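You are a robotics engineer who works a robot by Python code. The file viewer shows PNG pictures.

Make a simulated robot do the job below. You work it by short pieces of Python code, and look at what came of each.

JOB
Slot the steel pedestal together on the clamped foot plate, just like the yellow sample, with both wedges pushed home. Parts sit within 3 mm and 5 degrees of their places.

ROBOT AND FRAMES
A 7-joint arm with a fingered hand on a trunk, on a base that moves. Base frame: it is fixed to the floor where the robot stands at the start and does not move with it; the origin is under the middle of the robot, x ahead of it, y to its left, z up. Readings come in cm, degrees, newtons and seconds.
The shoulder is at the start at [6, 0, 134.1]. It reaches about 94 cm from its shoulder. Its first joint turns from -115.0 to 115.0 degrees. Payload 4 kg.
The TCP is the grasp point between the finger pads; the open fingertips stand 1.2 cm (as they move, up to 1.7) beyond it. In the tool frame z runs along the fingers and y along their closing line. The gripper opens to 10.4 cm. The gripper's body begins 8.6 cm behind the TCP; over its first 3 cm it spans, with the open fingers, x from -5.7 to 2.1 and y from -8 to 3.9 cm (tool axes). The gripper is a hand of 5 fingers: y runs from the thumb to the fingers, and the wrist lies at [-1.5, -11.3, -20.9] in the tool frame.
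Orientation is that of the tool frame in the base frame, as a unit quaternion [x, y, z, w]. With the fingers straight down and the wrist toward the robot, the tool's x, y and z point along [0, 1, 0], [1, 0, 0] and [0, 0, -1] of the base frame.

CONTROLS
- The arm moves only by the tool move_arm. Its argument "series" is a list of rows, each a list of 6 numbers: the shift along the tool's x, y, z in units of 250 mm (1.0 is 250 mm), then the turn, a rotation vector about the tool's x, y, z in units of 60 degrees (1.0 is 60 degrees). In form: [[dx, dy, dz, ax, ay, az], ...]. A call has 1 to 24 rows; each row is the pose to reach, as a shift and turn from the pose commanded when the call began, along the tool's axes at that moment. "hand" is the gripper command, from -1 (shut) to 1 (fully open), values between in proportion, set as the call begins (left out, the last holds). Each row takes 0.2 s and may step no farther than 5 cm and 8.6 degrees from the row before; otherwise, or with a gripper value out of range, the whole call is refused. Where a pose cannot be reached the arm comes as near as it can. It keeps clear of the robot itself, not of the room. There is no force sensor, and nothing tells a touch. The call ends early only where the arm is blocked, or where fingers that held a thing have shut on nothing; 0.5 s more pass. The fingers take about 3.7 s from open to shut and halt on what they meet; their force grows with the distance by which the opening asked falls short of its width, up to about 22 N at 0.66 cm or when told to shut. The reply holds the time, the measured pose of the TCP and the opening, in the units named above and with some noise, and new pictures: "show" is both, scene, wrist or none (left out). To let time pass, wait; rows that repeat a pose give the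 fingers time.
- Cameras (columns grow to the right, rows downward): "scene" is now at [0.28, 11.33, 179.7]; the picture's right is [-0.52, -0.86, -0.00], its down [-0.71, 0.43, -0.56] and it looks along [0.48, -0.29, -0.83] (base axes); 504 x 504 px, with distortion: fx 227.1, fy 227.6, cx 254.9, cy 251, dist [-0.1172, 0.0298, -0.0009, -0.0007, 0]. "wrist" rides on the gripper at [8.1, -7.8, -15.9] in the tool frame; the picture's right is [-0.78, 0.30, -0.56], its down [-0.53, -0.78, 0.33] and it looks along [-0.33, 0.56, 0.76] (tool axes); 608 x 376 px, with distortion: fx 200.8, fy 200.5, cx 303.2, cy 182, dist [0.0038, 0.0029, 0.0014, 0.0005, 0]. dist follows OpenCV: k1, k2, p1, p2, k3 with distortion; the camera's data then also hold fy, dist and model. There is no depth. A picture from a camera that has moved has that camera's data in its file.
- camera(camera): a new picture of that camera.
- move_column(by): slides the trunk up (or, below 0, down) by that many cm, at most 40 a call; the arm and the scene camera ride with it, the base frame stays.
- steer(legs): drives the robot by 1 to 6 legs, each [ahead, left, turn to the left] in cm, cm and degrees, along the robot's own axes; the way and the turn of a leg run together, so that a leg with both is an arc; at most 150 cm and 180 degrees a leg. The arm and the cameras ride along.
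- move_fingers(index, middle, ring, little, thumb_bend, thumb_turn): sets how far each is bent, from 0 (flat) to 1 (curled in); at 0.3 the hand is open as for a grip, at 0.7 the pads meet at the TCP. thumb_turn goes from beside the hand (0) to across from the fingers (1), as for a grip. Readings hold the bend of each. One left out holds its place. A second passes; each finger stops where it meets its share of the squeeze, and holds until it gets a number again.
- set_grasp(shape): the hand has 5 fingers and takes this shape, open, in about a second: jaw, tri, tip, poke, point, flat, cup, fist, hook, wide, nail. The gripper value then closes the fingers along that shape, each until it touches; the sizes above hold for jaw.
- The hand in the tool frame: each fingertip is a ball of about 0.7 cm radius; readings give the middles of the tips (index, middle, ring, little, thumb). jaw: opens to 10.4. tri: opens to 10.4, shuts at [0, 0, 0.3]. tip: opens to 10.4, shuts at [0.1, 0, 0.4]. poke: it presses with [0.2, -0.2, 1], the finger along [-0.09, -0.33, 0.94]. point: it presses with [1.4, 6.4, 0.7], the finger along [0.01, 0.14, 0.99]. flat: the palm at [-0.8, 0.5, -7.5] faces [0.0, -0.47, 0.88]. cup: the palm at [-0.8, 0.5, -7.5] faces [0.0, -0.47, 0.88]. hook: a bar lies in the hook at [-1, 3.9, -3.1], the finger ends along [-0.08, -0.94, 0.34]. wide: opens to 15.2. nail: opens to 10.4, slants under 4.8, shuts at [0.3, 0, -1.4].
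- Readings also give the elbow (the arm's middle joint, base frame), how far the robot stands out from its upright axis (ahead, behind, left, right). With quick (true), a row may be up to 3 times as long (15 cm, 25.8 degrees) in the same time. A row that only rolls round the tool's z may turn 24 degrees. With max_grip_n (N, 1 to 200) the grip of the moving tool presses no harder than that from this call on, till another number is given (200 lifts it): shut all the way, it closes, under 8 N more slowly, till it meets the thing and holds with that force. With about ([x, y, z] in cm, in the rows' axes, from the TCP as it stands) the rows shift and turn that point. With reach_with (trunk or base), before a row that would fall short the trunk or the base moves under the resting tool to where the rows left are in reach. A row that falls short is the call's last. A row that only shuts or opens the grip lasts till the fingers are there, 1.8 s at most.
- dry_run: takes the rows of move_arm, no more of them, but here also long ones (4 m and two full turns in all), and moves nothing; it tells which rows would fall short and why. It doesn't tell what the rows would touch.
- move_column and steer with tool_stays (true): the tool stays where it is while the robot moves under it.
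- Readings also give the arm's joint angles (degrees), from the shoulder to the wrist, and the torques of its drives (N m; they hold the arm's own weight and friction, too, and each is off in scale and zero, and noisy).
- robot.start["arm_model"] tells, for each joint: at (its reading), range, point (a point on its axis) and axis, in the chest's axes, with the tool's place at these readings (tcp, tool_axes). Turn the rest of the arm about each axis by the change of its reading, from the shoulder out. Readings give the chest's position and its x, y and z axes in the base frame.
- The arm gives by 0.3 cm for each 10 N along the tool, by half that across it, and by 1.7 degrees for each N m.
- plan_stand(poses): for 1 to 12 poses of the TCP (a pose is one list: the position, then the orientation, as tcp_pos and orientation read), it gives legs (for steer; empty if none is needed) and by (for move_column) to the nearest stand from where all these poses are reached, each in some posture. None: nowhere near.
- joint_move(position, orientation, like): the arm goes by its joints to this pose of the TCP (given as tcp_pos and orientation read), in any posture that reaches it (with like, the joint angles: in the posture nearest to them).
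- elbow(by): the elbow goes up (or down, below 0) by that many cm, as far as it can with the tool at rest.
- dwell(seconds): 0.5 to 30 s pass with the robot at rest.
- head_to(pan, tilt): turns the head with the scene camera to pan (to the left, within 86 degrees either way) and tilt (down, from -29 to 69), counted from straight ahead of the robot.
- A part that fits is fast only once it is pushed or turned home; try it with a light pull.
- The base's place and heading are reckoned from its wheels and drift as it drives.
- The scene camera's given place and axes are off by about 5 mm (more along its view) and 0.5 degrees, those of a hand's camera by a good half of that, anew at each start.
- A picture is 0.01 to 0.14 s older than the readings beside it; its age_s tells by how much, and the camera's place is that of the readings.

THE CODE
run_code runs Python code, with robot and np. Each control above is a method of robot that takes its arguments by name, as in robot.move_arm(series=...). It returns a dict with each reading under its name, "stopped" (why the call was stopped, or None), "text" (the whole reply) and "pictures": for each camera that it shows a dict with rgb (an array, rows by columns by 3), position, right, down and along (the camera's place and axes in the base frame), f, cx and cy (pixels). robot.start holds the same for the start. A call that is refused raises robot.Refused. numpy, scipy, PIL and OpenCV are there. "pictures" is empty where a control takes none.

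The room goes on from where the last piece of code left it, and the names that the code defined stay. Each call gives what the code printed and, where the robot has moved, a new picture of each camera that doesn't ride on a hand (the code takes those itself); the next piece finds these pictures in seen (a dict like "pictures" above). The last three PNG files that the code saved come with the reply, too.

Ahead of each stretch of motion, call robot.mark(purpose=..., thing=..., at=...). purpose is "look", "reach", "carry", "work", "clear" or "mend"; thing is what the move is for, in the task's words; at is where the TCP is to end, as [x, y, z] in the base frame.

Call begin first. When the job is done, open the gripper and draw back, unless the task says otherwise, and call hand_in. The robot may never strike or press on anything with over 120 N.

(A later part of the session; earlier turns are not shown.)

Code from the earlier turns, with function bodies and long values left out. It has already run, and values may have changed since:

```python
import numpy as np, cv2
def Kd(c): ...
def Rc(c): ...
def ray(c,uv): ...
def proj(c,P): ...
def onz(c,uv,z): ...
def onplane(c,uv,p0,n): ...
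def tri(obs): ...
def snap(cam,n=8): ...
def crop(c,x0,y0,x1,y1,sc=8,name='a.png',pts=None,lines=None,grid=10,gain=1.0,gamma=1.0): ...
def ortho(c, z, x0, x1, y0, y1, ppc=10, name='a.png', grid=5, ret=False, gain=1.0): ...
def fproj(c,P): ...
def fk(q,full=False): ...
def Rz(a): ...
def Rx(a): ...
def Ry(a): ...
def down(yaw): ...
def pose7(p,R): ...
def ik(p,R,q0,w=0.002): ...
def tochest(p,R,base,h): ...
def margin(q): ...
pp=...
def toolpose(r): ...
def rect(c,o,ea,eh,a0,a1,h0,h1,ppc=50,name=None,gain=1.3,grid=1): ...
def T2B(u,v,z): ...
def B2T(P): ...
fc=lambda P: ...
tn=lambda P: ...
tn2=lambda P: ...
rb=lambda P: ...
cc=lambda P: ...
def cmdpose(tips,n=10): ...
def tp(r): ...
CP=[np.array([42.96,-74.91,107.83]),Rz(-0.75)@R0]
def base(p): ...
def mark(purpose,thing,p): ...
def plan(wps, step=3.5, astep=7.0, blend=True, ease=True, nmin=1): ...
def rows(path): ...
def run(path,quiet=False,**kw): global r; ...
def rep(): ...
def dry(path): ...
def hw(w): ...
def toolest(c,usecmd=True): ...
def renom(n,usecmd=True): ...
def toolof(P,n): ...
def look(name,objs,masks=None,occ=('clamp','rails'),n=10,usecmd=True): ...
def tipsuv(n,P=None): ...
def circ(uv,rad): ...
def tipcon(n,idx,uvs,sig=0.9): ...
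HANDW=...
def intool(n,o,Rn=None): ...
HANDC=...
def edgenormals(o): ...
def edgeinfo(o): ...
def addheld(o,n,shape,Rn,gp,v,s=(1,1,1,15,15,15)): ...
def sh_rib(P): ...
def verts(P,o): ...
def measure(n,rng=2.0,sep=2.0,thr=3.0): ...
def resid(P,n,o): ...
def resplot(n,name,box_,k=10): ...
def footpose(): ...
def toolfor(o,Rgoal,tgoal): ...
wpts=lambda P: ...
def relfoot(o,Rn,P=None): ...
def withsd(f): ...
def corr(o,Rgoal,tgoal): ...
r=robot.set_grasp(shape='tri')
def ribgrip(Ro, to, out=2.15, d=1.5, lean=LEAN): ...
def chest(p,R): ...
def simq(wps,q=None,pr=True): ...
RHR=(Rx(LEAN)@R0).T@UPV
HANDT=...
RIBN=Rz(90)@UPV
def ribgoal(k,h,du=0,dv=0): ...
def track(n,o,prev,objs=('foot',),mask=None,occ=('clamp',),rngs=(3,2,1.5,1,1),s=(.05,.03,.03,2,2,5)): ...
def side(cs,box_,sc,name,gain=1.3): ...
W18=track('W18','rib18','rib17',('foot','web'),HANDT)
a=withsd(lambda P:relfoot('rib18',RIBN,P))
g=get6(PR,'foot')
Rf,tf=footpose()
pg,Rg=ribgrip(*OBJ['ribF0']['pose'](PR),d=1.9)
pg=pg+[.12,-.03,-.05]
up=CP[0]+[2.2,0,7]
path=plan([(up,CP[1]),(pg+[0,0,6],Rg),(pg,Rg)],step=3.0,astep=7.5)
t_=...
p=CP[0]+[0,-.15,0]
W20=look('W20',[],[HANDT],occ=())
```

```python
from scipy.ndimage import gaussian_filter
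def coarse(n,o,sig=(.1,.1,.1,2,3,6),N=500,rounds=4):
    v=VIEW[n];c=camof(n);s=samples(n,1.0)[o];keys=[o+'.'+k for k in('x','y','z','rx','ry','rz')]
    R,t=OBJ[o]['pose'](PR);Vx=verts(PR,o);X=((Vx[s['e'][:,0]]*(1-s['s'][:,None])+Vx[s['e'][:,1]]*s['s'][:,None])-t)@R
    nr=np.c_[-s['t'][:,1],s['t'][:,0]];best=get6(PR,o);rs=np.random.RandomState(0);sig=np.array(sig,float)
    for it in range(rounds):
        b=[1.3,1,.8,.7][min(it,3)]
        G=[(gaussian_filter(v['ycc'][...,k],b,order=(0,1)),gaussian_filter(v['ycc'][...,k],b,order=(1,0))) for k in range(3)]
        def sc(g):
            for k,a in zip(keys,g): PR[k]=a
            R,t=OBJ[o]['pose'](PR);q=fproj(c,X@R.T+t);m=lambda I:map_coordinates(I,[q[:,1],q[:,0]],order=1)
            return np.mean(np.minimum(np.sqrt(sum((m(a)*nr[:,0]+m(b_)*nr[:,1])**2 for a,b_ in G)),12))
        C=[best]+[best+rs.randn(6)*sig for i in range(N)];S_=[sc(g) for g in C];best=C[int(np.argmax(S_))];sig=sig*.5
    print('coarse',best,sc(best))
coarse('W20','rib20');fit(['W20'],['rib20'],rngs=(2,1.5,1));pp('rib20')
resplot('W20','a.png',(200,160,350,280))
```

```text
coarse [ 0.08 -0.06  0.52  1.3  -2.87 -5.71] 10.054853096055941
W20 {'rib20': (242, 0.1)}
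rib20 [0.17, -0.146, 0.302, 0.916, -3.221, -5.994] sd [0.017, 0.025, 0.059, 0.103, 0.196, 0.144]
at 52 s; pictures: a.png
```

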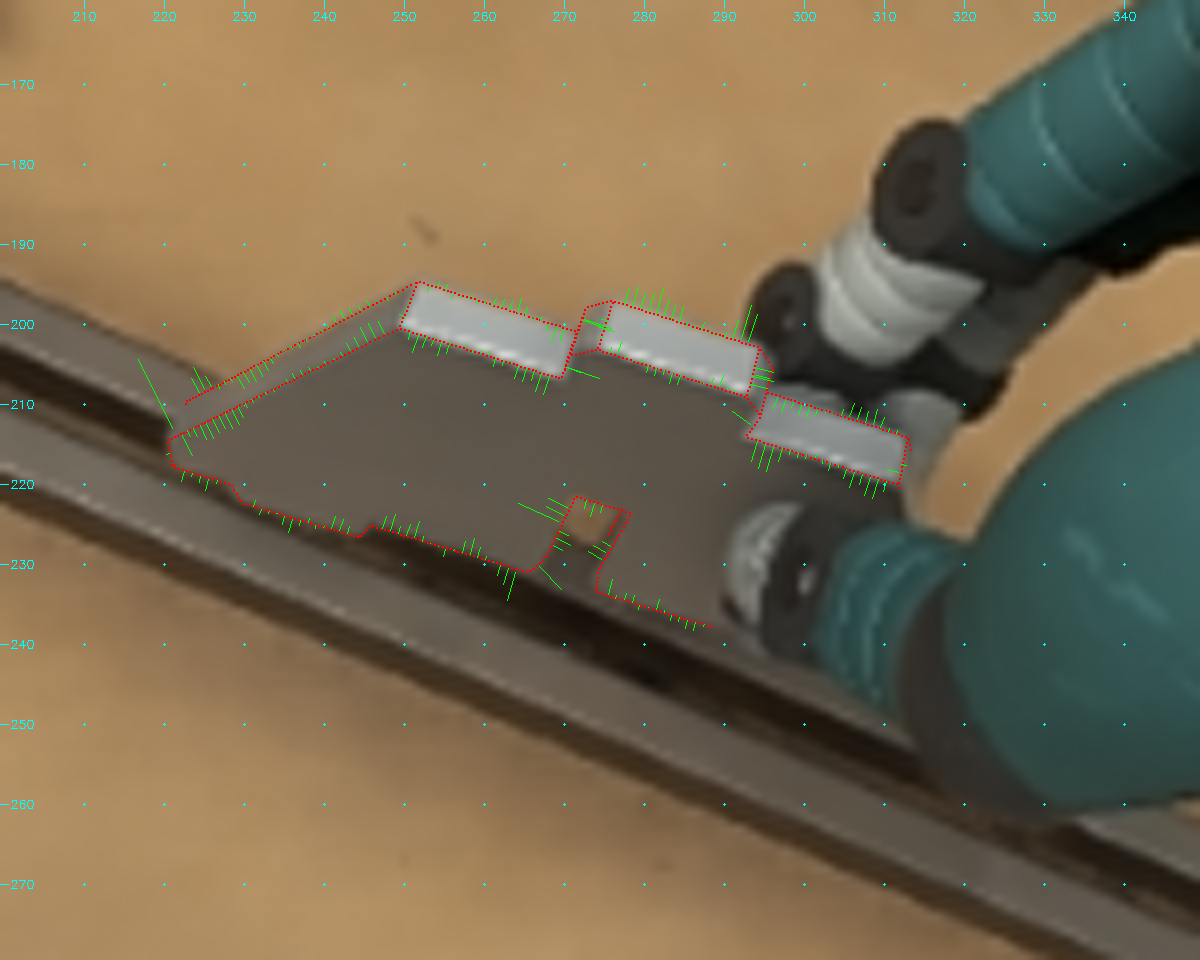

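```python
def track(n,o,prev,objs=('foot',),mask=None,occ=('clamp',),rngs=(2,1.5,1,1),s=(.06,.04,.04,2,2,5),wide=False):
    c=look(n,objs,[mask or HANDC],occ=occ);O=OBJ[prev]
    addheld(o,n,O['shape'],O['Rn'],O['gp'],get6(PR,prev),s)
    if 'bev' in O: OBJ[o]['bev']=O['bev']
    if wide: coarse(n,o,(.05,.05,.05,1.5,2,4));rngs=(3,)+tuple(rngs)
    fit([n],[n,o],rngs=rngs);pp(n,o);print('tool-cmd',toolof(PR,n)[0]-CP[0],lg(toolof(PR,n)[1]@CP[1].T));return c
p1,Rg=toolfor('rib20',*ribgoal(1,7.9));p1=p1+[.08,-.05,0]
path=plan([(p1+[5,-16,4.8],Rz(-30)@Rg),(p1+[.3,0,4.8],Rg),(p1,Rg)],step=3,astep=7)
def ends(path,o):
    for p,R in path:
        g=get6(PR,o);Rh=R@rv(g[3:])@OBJ[o]['Rn'];t=p+R@g[:3]-Rh@OBJ[o]['gp'];print(t,t+Rh@[-5.8,0,0],t+Rh@[5.8,0,0])
ends(path,'rib20')
if dry(path):
    run(path)
    W21=track('W21','rib21','rib20',('foot','web','ribR'),HANDT,wide=True)
    withsd(lambda P:relfoot('rib21',RIBN,P))
    show('W21','a.png',(0,0,608,376));resplot('W21','b.png',(170,160,350,376))
```

```text
[ 70.71 -60.71  90.94] [ 69.88 -54.98  90.62] [ 71.54 -66.44  91.25]
[ 69.87 -58.62  91.62] [ 68.56 -52.98  91.33] [ 71.18 -64.26  91.92]
[ 68.82 -56.03  92.49] [ 66.93 -50.55  92.23] [ 70.71 -61.51  92.74]
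[ 67.77 -53.47  93.35] [ 65.32 -48.22  93.13] [ 70.22 -58.72  93.57]
[ 66.73 -50.93  94.21] [ 63.74 -45.96  94.03] [ 69.72 -55.89  94.39]
[ 65.71 -48.41  95.07] [ 62.21 -43.78  94.93] [ 69.2  -53.04  95.22]
[ 64.7  -45.91  95.94] [ 60.74 -41.68  95.83] [ 68.65 -50.15  96.04]
[ 63.7  -43.44  96.8 ] [ 59.32 -39.64  96.73] [ 68.08 -47.24  96.87]
[ 62.72 -40.98  97.66] [ 57.97 -37.66  97.63] [ 67.47 -44.31  97.68]
[ 61.77 -38.49  98.21] [ 56.71 -35.66  98.21] [ 66.83 -41.32  98.21]
[ 60.87 -35.94  98.31] [ 55.57 -33.58  98.31] [ 66.17 -38.3   98.31]
[ 59.99 -33.38  98.31] [ 54.5  -31.51  98.31] [ 65.48 -35.25  98.31]
[ 59.12 -30.83  98.31] [ 53.49 -29.46  98.31] [ 64.76 -32.19  98.31]
[ 58.28 -28.28  98.31] [ 52.54 -27.43  98.31] [ 64.02 -29.13  98.31]
[ 57.48 -25.85  98.19] [ 51.69 -25.52  98.19] [ 63.27 -26.17  98.19]
[ 56.97 -24.53  96.8 ] [ 51.18 -24.48  96.8 ] [ 62.77 -24.58  96.8 ]
[ 56.79 -24.37  94.66] [ 50.99 -24.32  94.66] [ 62.59 -24.42  94.66]
[ 56.72 -24.37  93.51] [ 50.92 -24.32  93.51] [ 62.52 -24.42  93.51]
every row is in reach
t 57.0 cmd [ 59.14 -24.27  98.74] [14.23 13.91 82.64] | read-cmd [-0.06 -0.    0.24] [0.26 0.11 0.05] | w 0.01 
   q [6.8, 59.2, 9.2, 106.6, -129.7, -40.5, 54.6] tq [-2.95, -19.27, 2.28, -1.68, 0.1, -1.19, -0.04] trunk [-92.1, 6.9]
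["joints allow a turn about the tool's z of: [30.0, -270.0]"]
W21 cam in cmd tool [  8.2   -7.88 -16.  ] [-0.44  0.17 -0.05]
coarse [  0.17  -0.22   0.34   2.06  -7.3  -18.3 ] 7.190705038539545
W21 {'foot': (456, 0.1), 'web': (190, 0.24), 'ribR': (242, 0.22), 'rib21': (136, 0.19)}
W21 [0.025, -0.029, -0.007, 0.069, 0.063, -0.121] sd [0.013, 0.019, 0.014, 0.038, 0.027, 0.03]
rib21 [0.154, -0.225, 0.331, 5.919, -6.494, -19.604] sd [0.019, 0.016, 0.037, 0.24, 0.442, 0.223]

tool-cmd [-0.04 -0.02  0.13] [ 0.28  0.18 -0.05]
[0.363, 5.288, 7.894, -0.765, -2.987, 14.432] +- [0.048, 0.032, 0.04, 0.201, 0.447, 0.252]
at 57 s; pictures: scene, a.png, b.png
```

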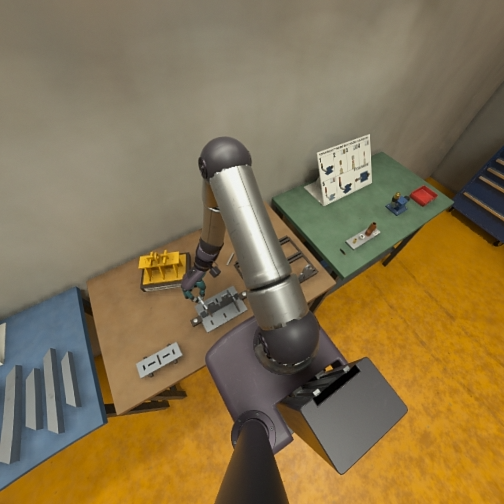

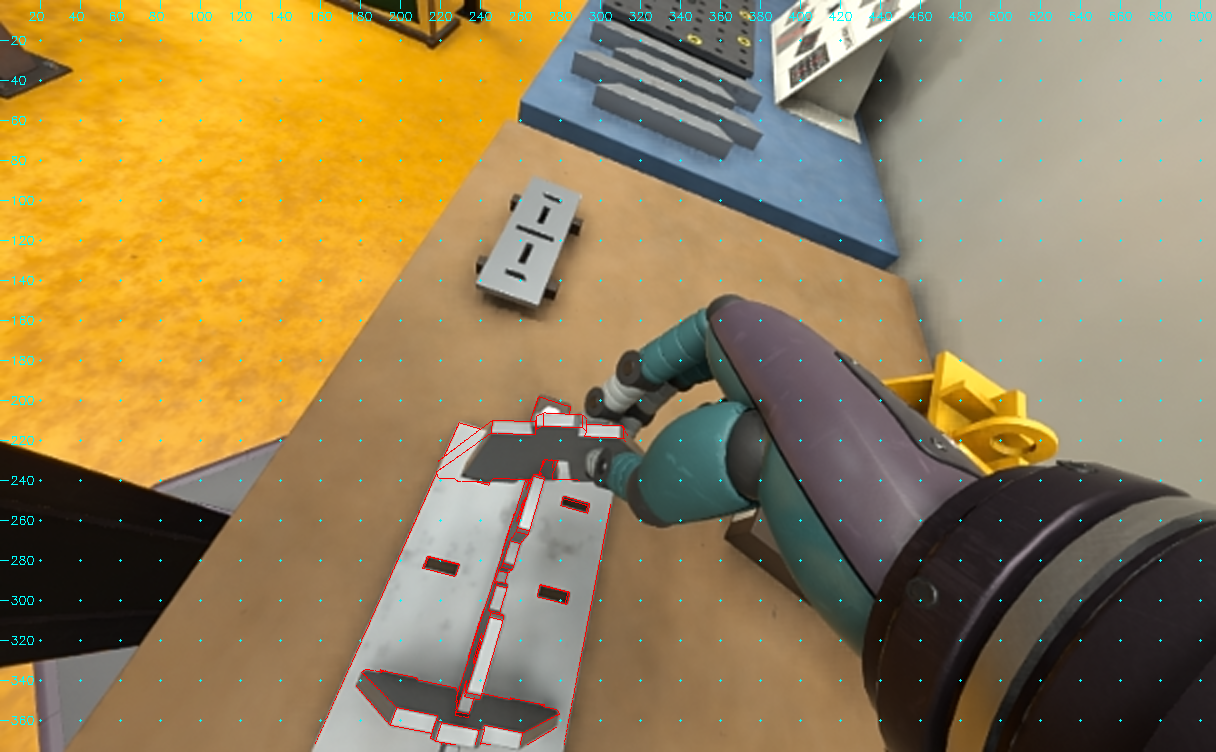

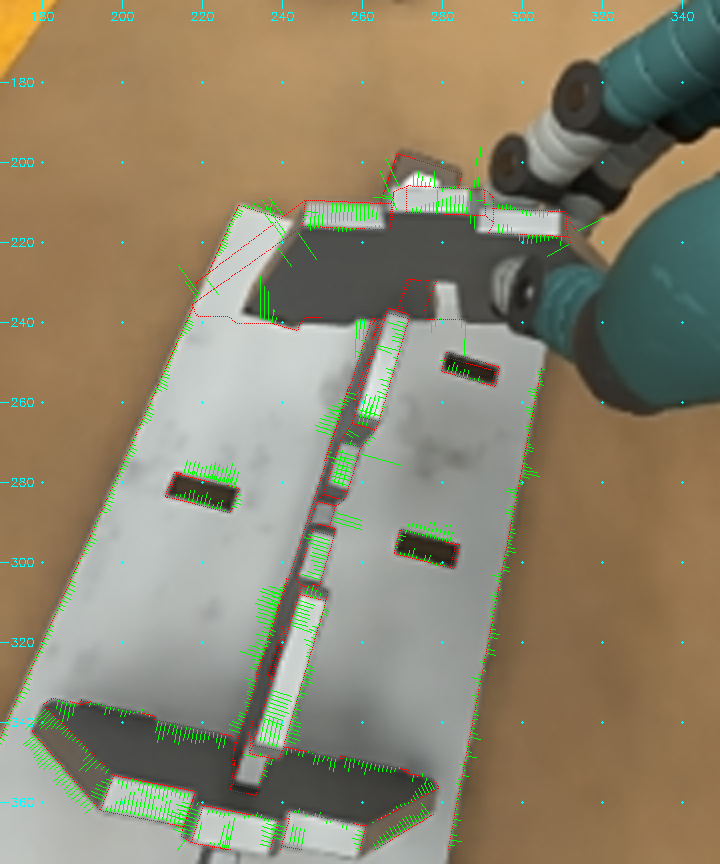

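```python
print(r['fingertips'],r['bend'])
crop(W21,220,165,335,260,10,'a.png',gain=1.3)
par6('rib21',get6(PR,'rib20'),(.5,.2,.5,20,20,20))
rpts=lambda P:[(-P['rA'],P['H'],.3),(P['rA'],P['H'],.3),(-P['rB'],0,.3),(0,P['rsd'],.3),(.4,0,.3),(-P['ttw'],P['H'],.3),(P['ttw'],P['H'],.3)]
ptcon('a','W21','rib21',rpts,[(245,216.5),(309.5,218.3),(230,238),(280.5,230),(285.5,240.3),(265,216.7),(289,217.5)],1)
solve([],['rib21'],its=6);print(EXTRA['a'](PR));EXTRA.pop('a')
fit(['W21'],['W21','rib21'],rngs=(2,1.5,1,1));pp('rib21');withsd(lambda P:relfoot('rib21',RIBN,P))
resplot('W21','b.png',(220,165,335,260))
t_,R_=intool('W21','rib21');print('tips in rib frame',(np.array(r['fingertips'])-t_)@R_)
c=snap('wrist',4);side([W20,W21,c],(260,165,345,250),5,'c.png')
```

```text
[[0.92, 0.25, 0.29], [-0.86, 0.93, 0.48], [-2.52, -0.52, -6.52], [-3.66, -0.59, -7.07], [-0.4, -0.88, 0.22]] [0.71, 0.67, 1.0, 1.0, 0.69, 1.0]
[-0.54 -0.37  0.5   0.01  1.44  0.5  -1.17 -0.16 -1.18 -0.3   0.26  0.12  0.56  0.12]
W21 {'foot': (478, 0.09), 'web': (189, 0.24), 'ribR': (242, 0.23), 'rib21': (181, 0.14)}
rib21 [-0.116, -0.118, 0.388, 4.025, -17.218, -15.857] sd [0.034, 0.037, 0.087, 0.162, 0.253, 0.181]

[1.552, 5.609, 7.494, -0.595, -13.723, 10.376] +- [0.024, 0.028, 0.091, 0.153, 0.258, 0.188]
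tips in rib frame [[ 1.47  5.61 -0.61]
 [ 2.99  4.48 -0.82]
 [ 7.57  9.6   1.76]
 [ 8.76  9.47  2.18]
 [ 2.26  5.03  0.82]]
at 57 s; pictures: a.png, b.png, c.png
```

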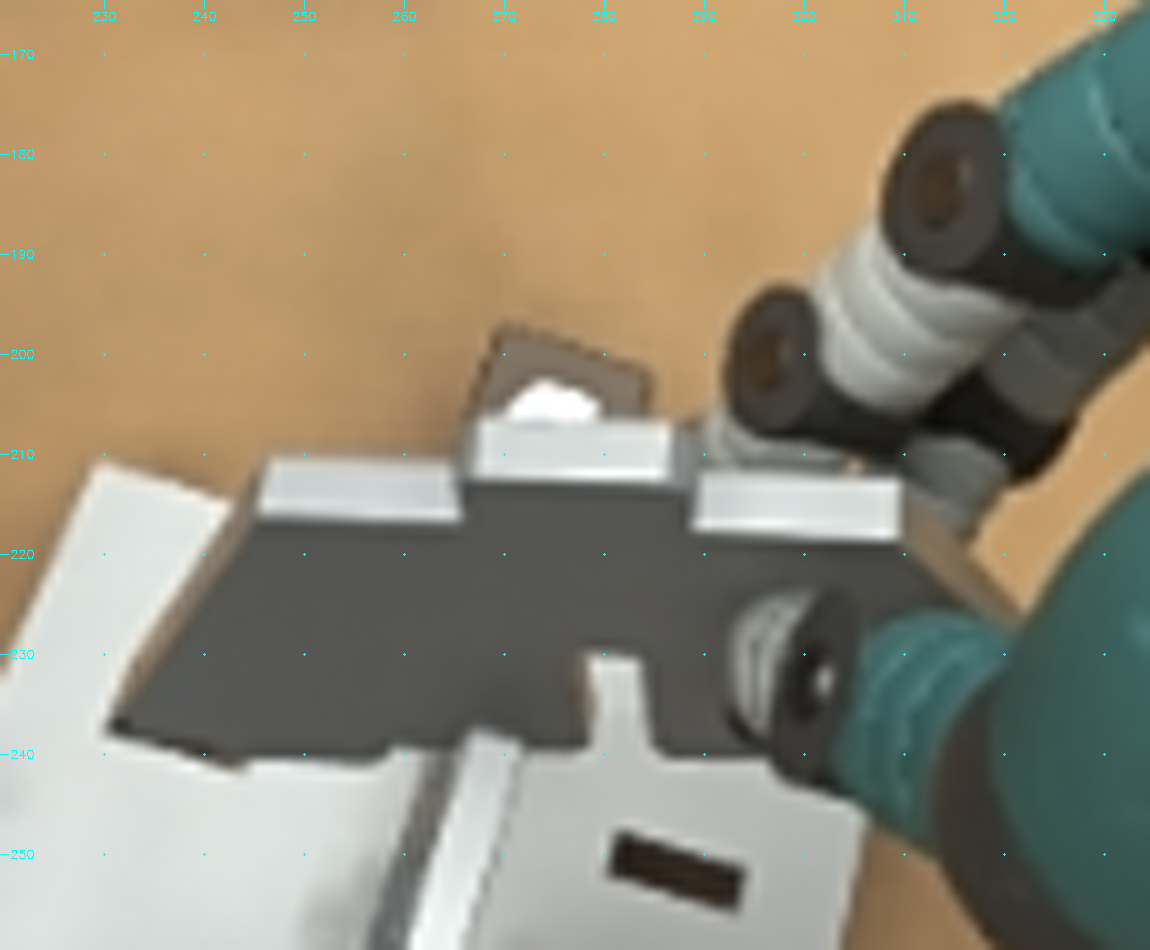

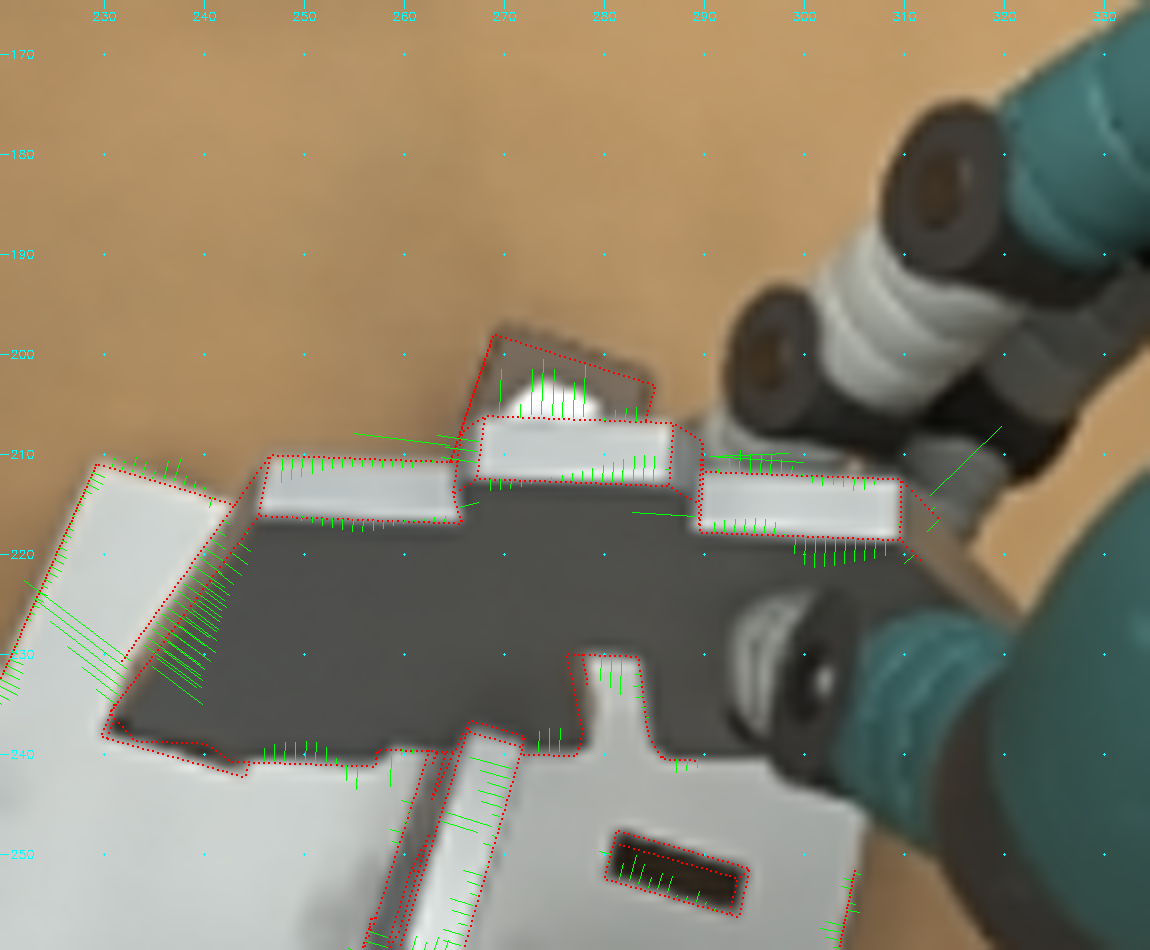

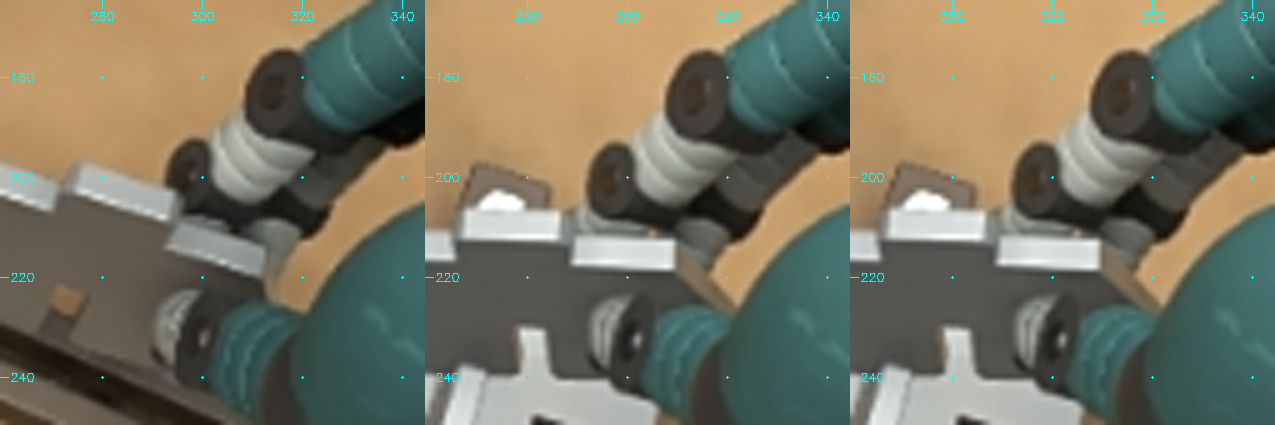

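```python
print('thumb MCP, thenar in rib frame',(np.array([[.2,-3.2,-4.8],[.2,-2.5,-7.4]])-t_)@R_)
pa,Ra=corr('rib21',*ribgoal(1,7.7));print(pa-CP[0],lg(Ra@CP[1].T))
path=[(CP[0]+[0,0,.3],CP[1])]+[(CP[0]+(pa-CP[0])*f+[0,0,.3*(1-f)],rv(lg(Ra@CP[1].T)*f)@CP[1]) for f in(.12,.35,.65,.88,1)]
if dry(path+[(pa-[0,0,8],Ra)]):
    mark('mend','side rib that tipped in the grip',pa)
    run(path);print(r['fingertips'],r['bend'])
    W22=track('W22','rib22','rib21',('foot','web','ribR'),HANDT,wide=True)
    withsd(lambda P:relfoot('rib22',RIBN,P))
    resplot('W22','b.png',(200,160,350,300))
```

```text
thumb MCP, thenar in rib frame [[ 3.74  9.71  3.44]
 [ 5.28 11.88  3.06]]
[-0.2   0.04 -0.18] [  0.71  13.72 -10.38]
every row is in reach
t 58.9 cmd [ 58.95 -24.22  98.56] [25.39 22.71 70.74] | read-cmd [-0.17  0.05  0.12] [ 0.12 -0.08  0.2 ] | w 0.01 
   q [5.9, 63.4, 5.9, 101.1, -129.9, -48.9, 69.9] tq [-2.65, -20.21, 2.8, -0.84, 0.16, -1.53, 0.02] trunk [-92.1, 6.9]
["joints allow a turn about the tool's z of: [100.0, -280.0]"]
[[0.28, 0.19, 0.32], [-0.7, 0.69, 0.36], [-2.52, -0.52, -6.52], [-3.66, -0.59, -7.07], [-0.72, -1.01, 0.33]] [0.71, 0.7, 1.0, 1.0, 0.68, 1.0]
W22 cam in cmd tool [  8.18  -7.76 -15.88] [-0.19  0.24  0.22]
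coarse [ -0.24  -0.12   0.33   4.21 -18.13 -28.91] 6.4384400289531625
W22 {'foot': (397, 0.09), 'web': (206, 0.25), 'ribR': (118, 0.12), 'rib22': (120, 0.21)}
W22 [-0.065, 0.029, -0.002, -0.087, -0.155, 0.03] sd [0.015, 0.027, 0.015, 0.05, 0.029, 0.035]
rib22 [-0.387, -0.252, 0.403, 3.064, -15.66, -25.405] sd [0.033, 0.021, 0.038, 0.258, 0.762, 0.296]

tool-cmd [-0.11  0.05  0.04] [ 0.01 -0.15  0.2 ]
[0.014, 5.931, 7.485, 4.538, 0.65, 8.648] +- [0.096, 0.028, 0.052, 0.14, 0.767, 0.342]
at 59 s; pictures: scene, b.png
```

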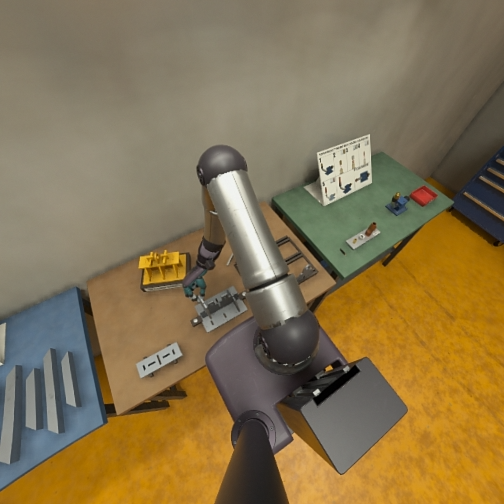

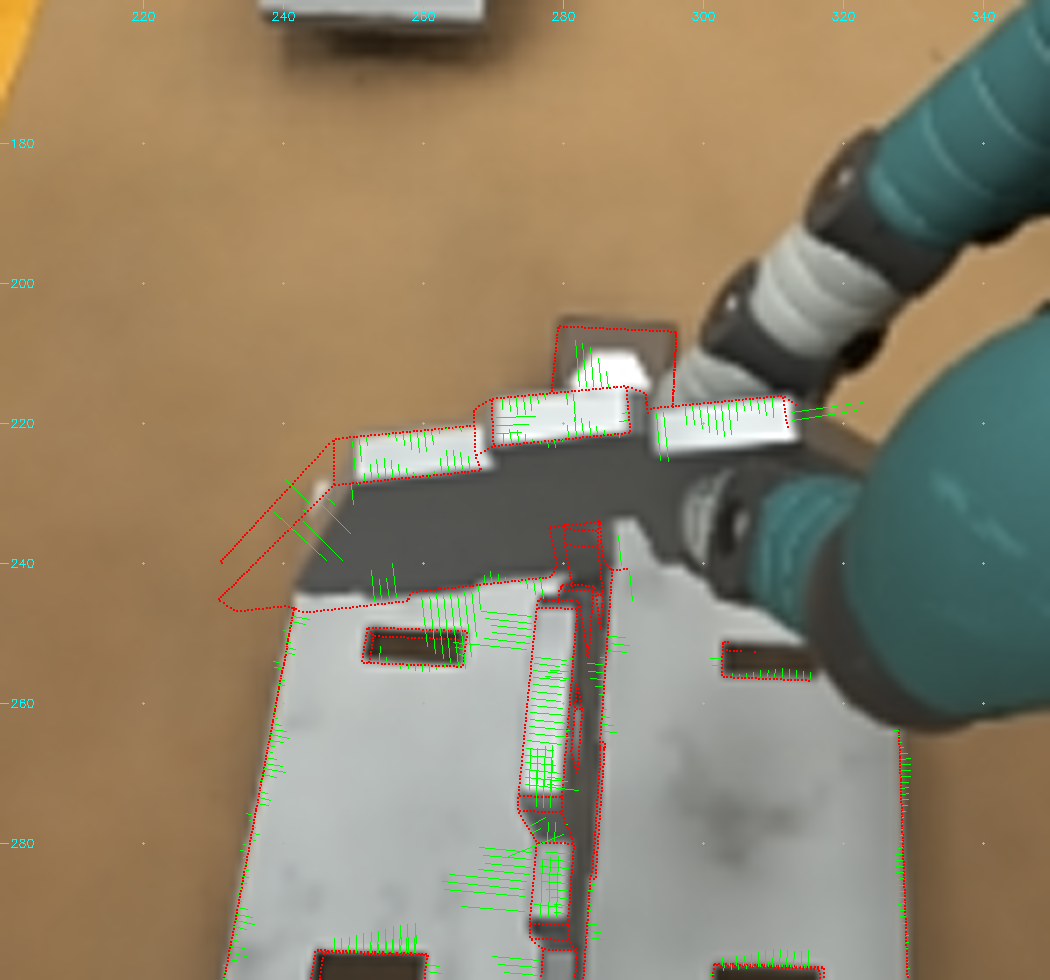

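```python
crop(W22,225,170,340,265,10,'a.png',gain=1.5)
par6('rib22',get6(PR,'rib21')+[-.3,-.05,0,0,-8,-8],(.3,.15,.15,20,20,20))
ptcon('a','W22','rib22',lambda P:[rpts(P)[i] for i in(0,1,2,4,5,6)],[(249.8,228.8),(314,222.5),(241.5,244.8),(294,240.3),(270,226.5),(292.8,224.5)],1)
solve([],['rib22'],its=6);print(EXTRA['a'](PR));EXTRA.pop('a')
VIEW['W22']['masks']=[[(293,213),(300,198),(318,172),(360,143),(385,150),(445,195),(490,230),(608,230),(608,376),(425,376),(385,290),(378,257),(330,266),(312,254),(297,245),(295,234),(299,225),(318,225),(315,212)]]
fit(['W22'],['W22','rib22'],rngs=(2,1.5,1,1));pp('rib22');withsd(lambda P:relfoot('rib22',RIBN,P))
resplot('W22','b.png',(225,170,340,265))
t_,R_=intool('W22','rib22');print('tips in rib frame',(np.array(r['fingertips'])-t_)@R_)
c=snap('wrist',4);side([W21,W22,c],(260,165,345,250),5,'c.png')
```

```text
[ 0.01 -0.24 -0.62  0.12  0.76  0.2  -1.15 -0.07 -0.16  0.18  0.61 -0.02]
W22 {'foot': (399, 0.09), 'web': (206, 0.25), 'ribR': (118, 0.12), 'rib22': (156, 0.1)}
rib22 [-0.713, -0.099, 0.316, 0.979, -22.57, -23.207] sd [0.037, 0.035, 0.086, 0.145, 0.264, 0.175]

[0.978, 6.135, 7.155, 4.593, -6.31, 5.937] +- [0.031, 0.028, 0.09, 0.132, 0.273, 0.179]
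tips in rib frame [[ 1.54  5.53 -0.64]
 [ 2.4   4.85 -0.74]
 [ 7.38  9.46  1.72]
 [ 8.5   9.25  2.27]
 [ 1.82  5.13  0.84]]
at 59 s; pictures: a.png, b.png, c.png
```

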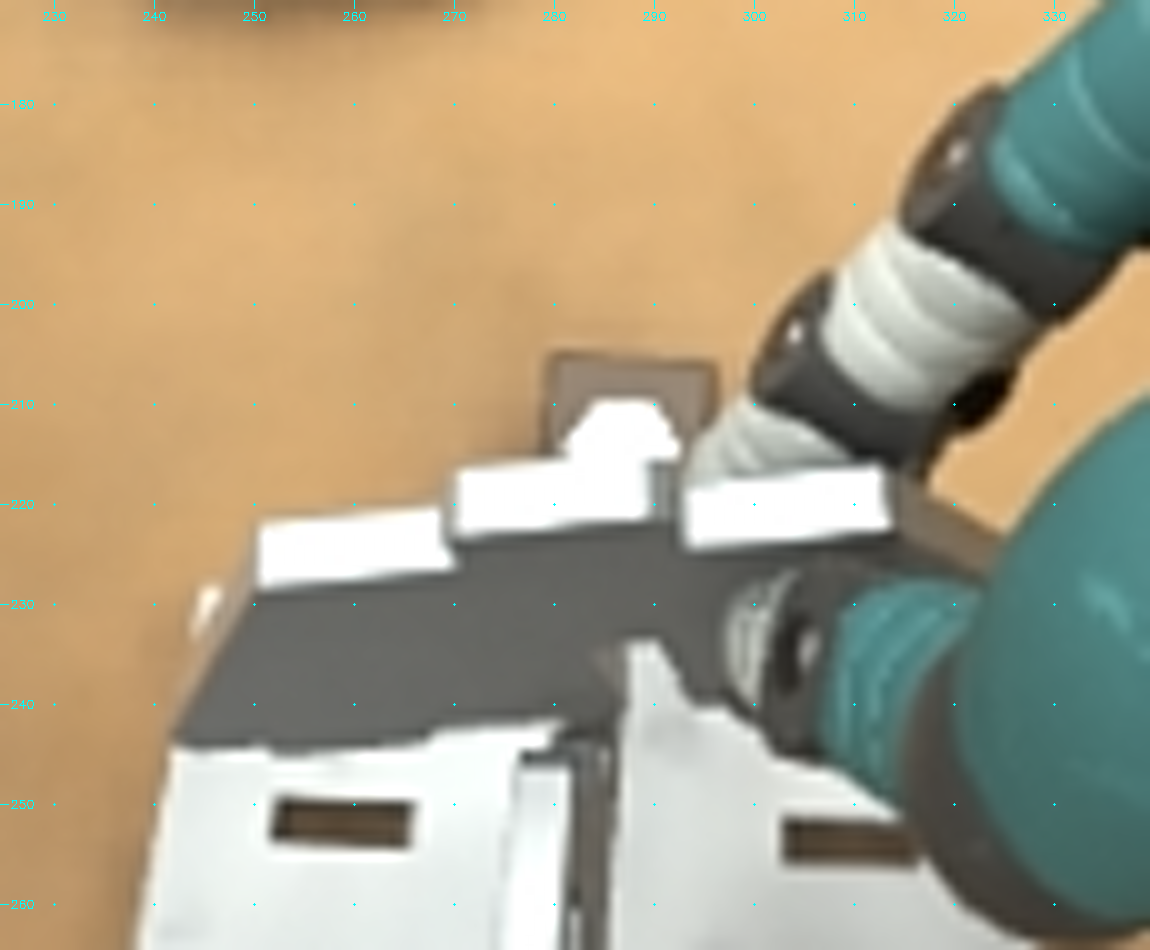

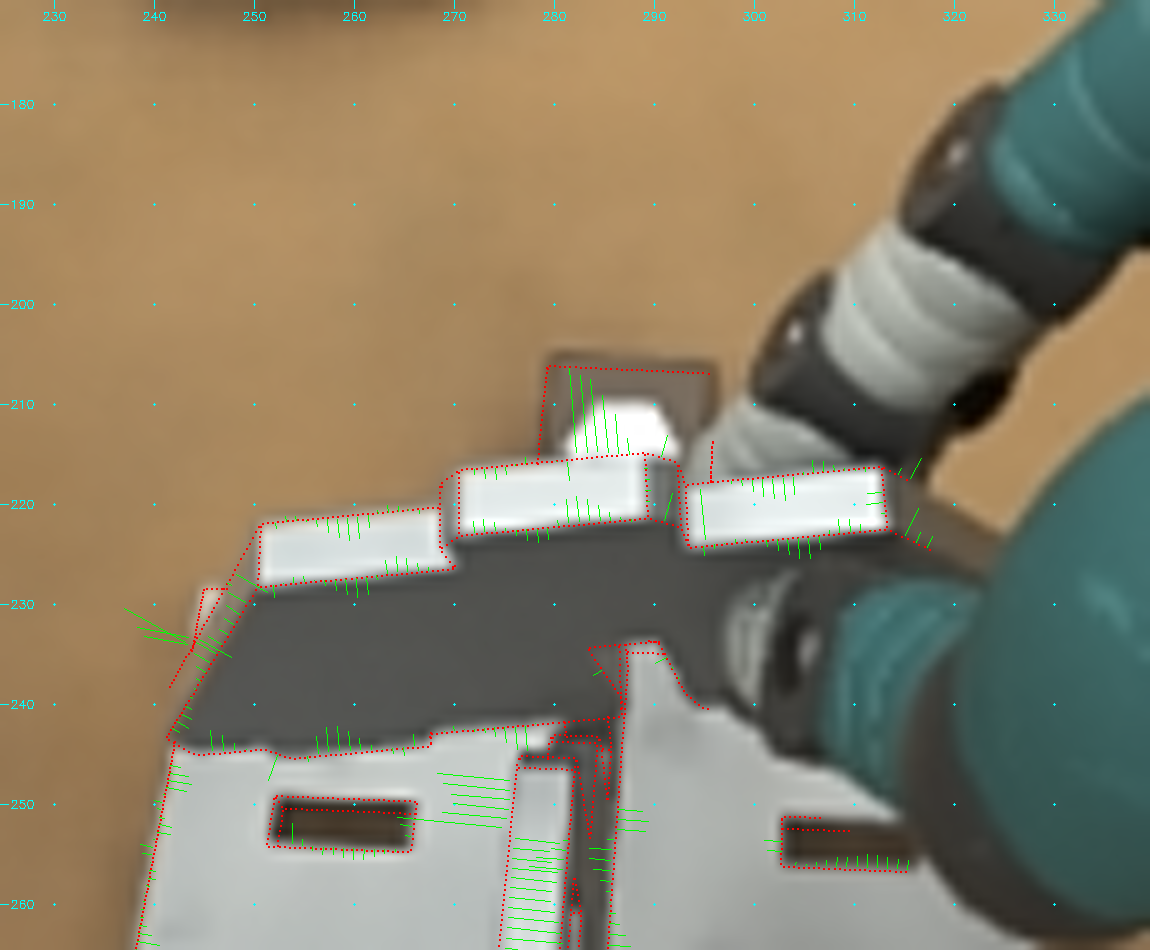

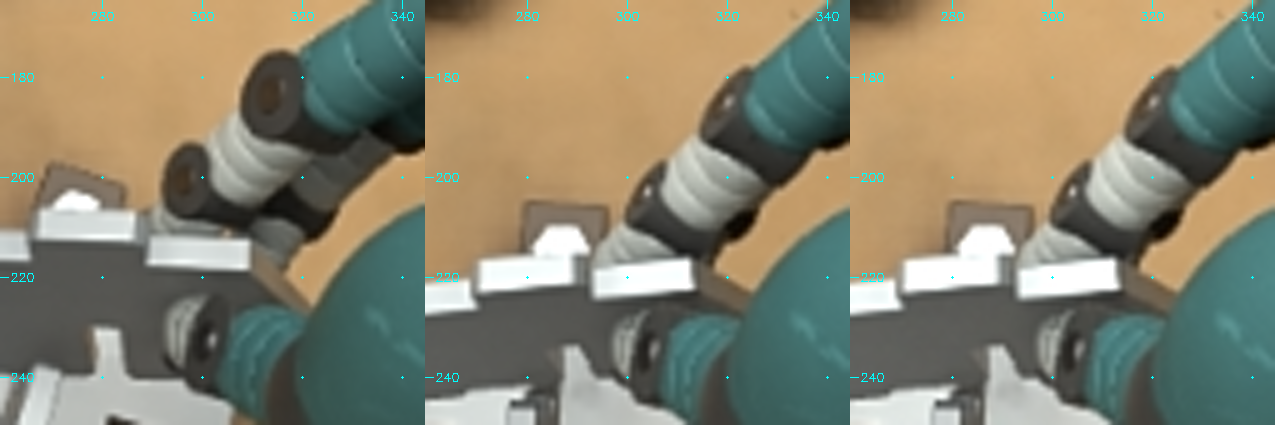

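```python
Rg_,tg_=ribgoal(1,7.25)
pa,Ra=corr('rib22',Ry(-5)@Rg_,tg_);print(pa-CP[0],lg(Ra@CP[1].T))
path=[(CP[0]+(pa-CP[0])*f,rv(lg(Ra@CP[1].T)*f)@CP[1]) for f in(.15,.45,.8,1)]+[(pa-[0,0,d],Ra) for d in(.2,.7,1.5,2.3,2.9,3.1)]
if dry(path+[(pa-[0,0,8],Ra)]):
    mark('carry','side rib to the left slot of the web',pa-[0,0,7.25])
    run(path);print(r['fingertips'],r['bend'])
    M22=VIEW['W22']['masks'][0]
    W23=look('W23',('foot','web','ribR'),[M22],occ=('clamp',))
    addheld('rib23','W23',sh_rib,RHR,[2.15,5.0,0],get6(PR,'rib22'),(.3,.1,.1,10,10,10))
    coarse('W23','rib23',(.2,.05,.05,2,5,5),N=1200)
    fit(['W23'],['W23','rib23'],rngs=(3,2,1.5,1,1));pp('rib23')
    withsd(lambda P:relfoot('rib23',RIBN,P))
    resplot('W23','b.png',(225,170,340,275));crop(W23,225,170,340,275,9,'a.png',gain=1.3)
```

```text
[-0.84  0.16  0.05] [-4.28  1.35 -6.13]
every row is in reach
t 61.3 cmd [ 58.11 -24.07  95.52] [23.5  24.76 63.49] | read-cmd [0.03 0.65 0.82] [ 0.43  0.51 -0.15] | w 0.01 
   q [4.4, 65.5, 5.5, 102.5, -124.5, -43.0, 71.6] tq [-0.11, -12.08, -5.78, 0.83, -2.69, 3.22, -0.89] trunk [-92.1, 6.9]
["joints allow a turn about the tool's z of: [260.0, -280.0]"]
[[1.46, 1.02, 0.6], [-1.04, -0.12, -0.02], [-2.52, -0.52, -6.52], [-3.66, -0.59, -7.07], [1.99, -0.15, -0.06]] [0.62, 0.73, 1.0, 1.0, 0.73, 0.93]
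W23 cam in cmd tool [  8.68  -7.45 -16.5 ] [-0.63  0.46 -0.35]
coarse [ -0.33  -0.12   0.41   5.88 -30.86 -24.01] 4.87483471237458
W23 {'foot': (380, 0.13), 'web': (122, 0.29), 'ribR': (73, 0.39), 'rib23': (88, 0.25)}
rib23 [-0.377, -0.18, 0.356, 5.575, -30.126, -21.784] sd [0.028, 0.035, 0.084, 0.265, 0.245, 0.696]

[0.325, 6.141, 4.961, -5.546, -11.64, 0.645] +- [0.025, 0.033, 0.085, 0.361, 0.25, 0.646]
at 61 s; pictures: scene, b.png, a.png
```

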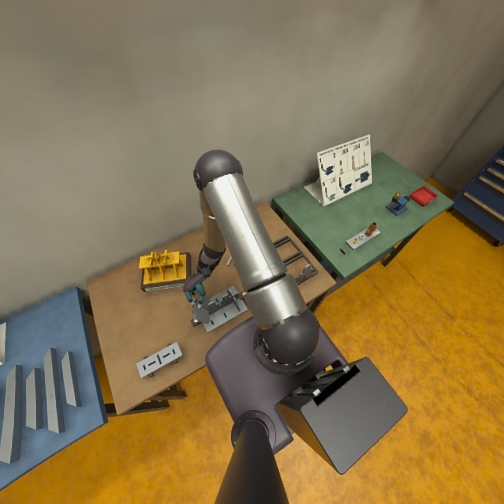

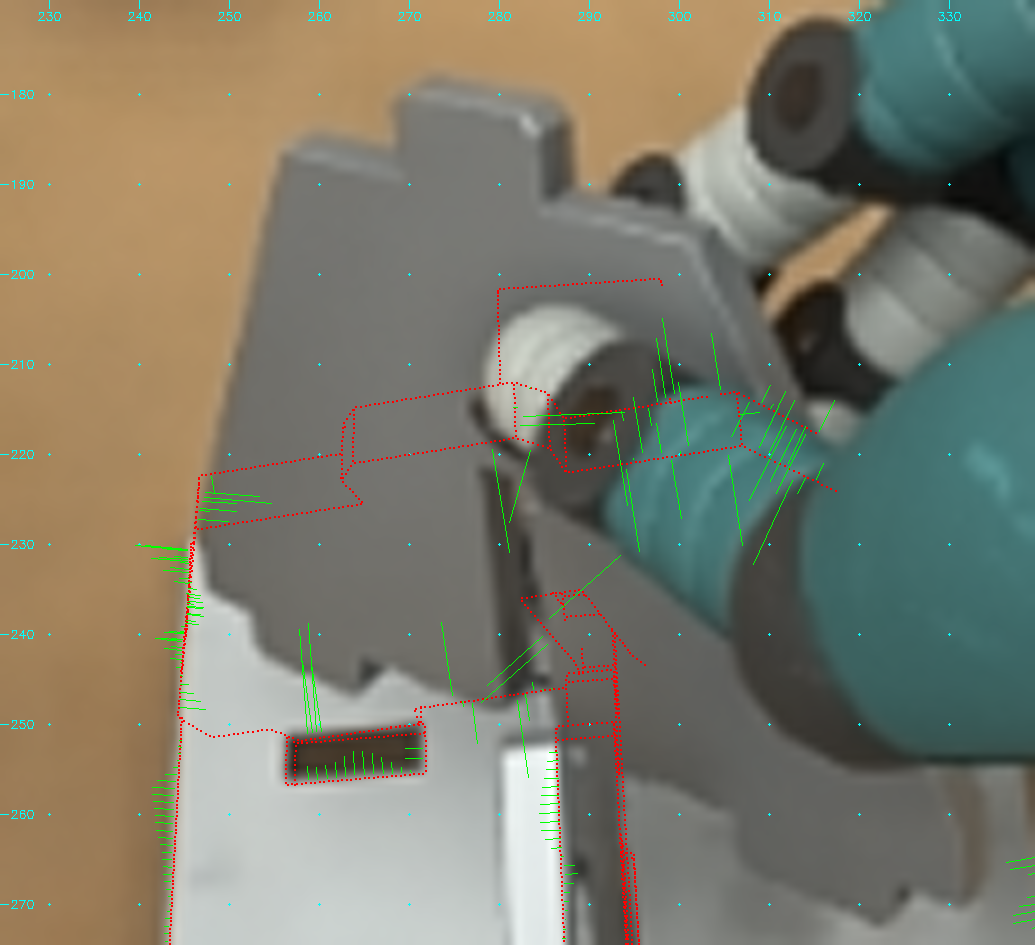

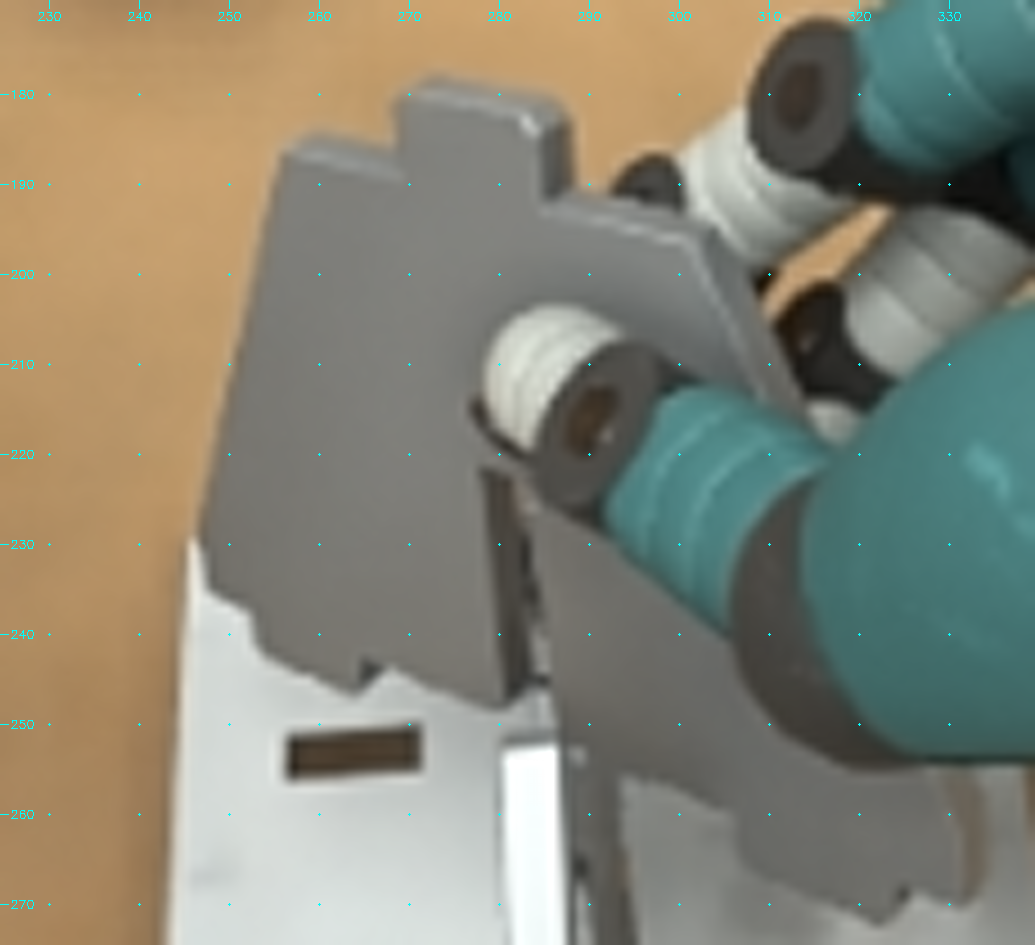

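```python
renom('W23',False);par6('W23',[0]*6,[.2,.2,.2,.3,.3,.3])
VIEW['W23']['masks']=[[(275,214),(280,203),(290,201),(300,210),(312,212),(304,194),(292,189),(310,170),(360,143),(385,150),(445,195),(490,230),(608,230),(608,376),(425,376),(385,290),(378,257),(320,258),(305,245),(290,230),(280,222)]]
VIEW['W23']['objs'].remove('rib23');VIEW['W23']['objs'].append('cap0')
par6('rib23',[0,.3,.3,40,-15,0],(2,2,2,90,90,90))
ptcon('a','W23','rib23',lambda P:[rpts(P)[i] for i in(0,1,2,5,6)]+[(-.5,0,.3),(P['rB'],0,.3),(-2.95,-.7,.3),(4.65,-.7,.3)],[(255.7,186.7),(301,197),(247.5,235),(269,189.5),(284.7,193),(279.5,248.3),(330.7,270.3),(264,246.7),(322,272.3)],1)
solve([],['rib23'],its=10);print(EXTRA['a'](PR));EXTRA.pop('a')
VIEW['W23']['objs'].append('rib23')
fit(['W23'],['W23','rib23'],rngs=(4,3,2,1.5,1,1));pp('rib23','W23');withsd(lambda P:relfoot('rib23',RIBN,P))
t_,R_=intool('W23','rib23');print('tips in rib frame',(np.array(r['fingertips'])-t_)@R_)
Rf,tf=footpose();p_,Rt_=toolof(PR,'W23');print('tips in foot',(np.array(r['fingertips'])@Rt_.T+p_-tf)@Rf, p_-CP[0],lg(Rt_@CP[1].T))
resplot('W23','b.png',(225,165,350,285));show('W23','a.png',(150,100,450,376))
c=snap('wrist',4);side([W23,c],(230,165,345,376),5,'c.png',gain=1.1)
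```

```text
[ 0.01 -0.32 -0.05 -0.03 -0.05  0.04 -0.5  -0.13  0.49  0.28  0.33  0.45 -0.07  0.03  0.15 -0.02 -0.29 -0.26]
W23 {'foot': (394, 0.12), 'web': (183, 0.24), 'ribR': (66, 0.2), 'cap0': (243, 0.12), 'rib23': (227, 0.14)}
rib23 [0.861, 0.276, -0.291, 19.956, -37.205, 25.602] sd [0.019, 0.025, 0.045, 0.187, 0.149, 0.143]
W23 [-0.381, -0.058, 0.04, 0.098, -1.078, -0.077] sd [0.012, 0.022, 0.013, 0.038, 0.026, 0.018]

[-0.561, 5.141, 6.758, -38.704, -15.392, -35.709] +- [0.013, 0.017, 0.045, 0.2, 0.158, 0.128]
tips in rib frame [[ 0.97  5.28 -0.48]
 [ 3.05  3.39 -0.66]
 [ 9.24  5.79  0.05]
 [10.33  5.3  -0.37]
 [ 1.4   5.41  0.89]]
tips in foot [[ 0.32  8.46 10.92]
 [ 2.13  6.39 10.28]
 [ 6.48  4.76 15.08]
 [ 7.61  4.21 14.96]
 [-0.19  7.51 11.88]] [-0.08  0.63  0.88] [ 0.65 -0.57 -0.19]
at 61 s; pictures: b.png, a.png, c.png
```

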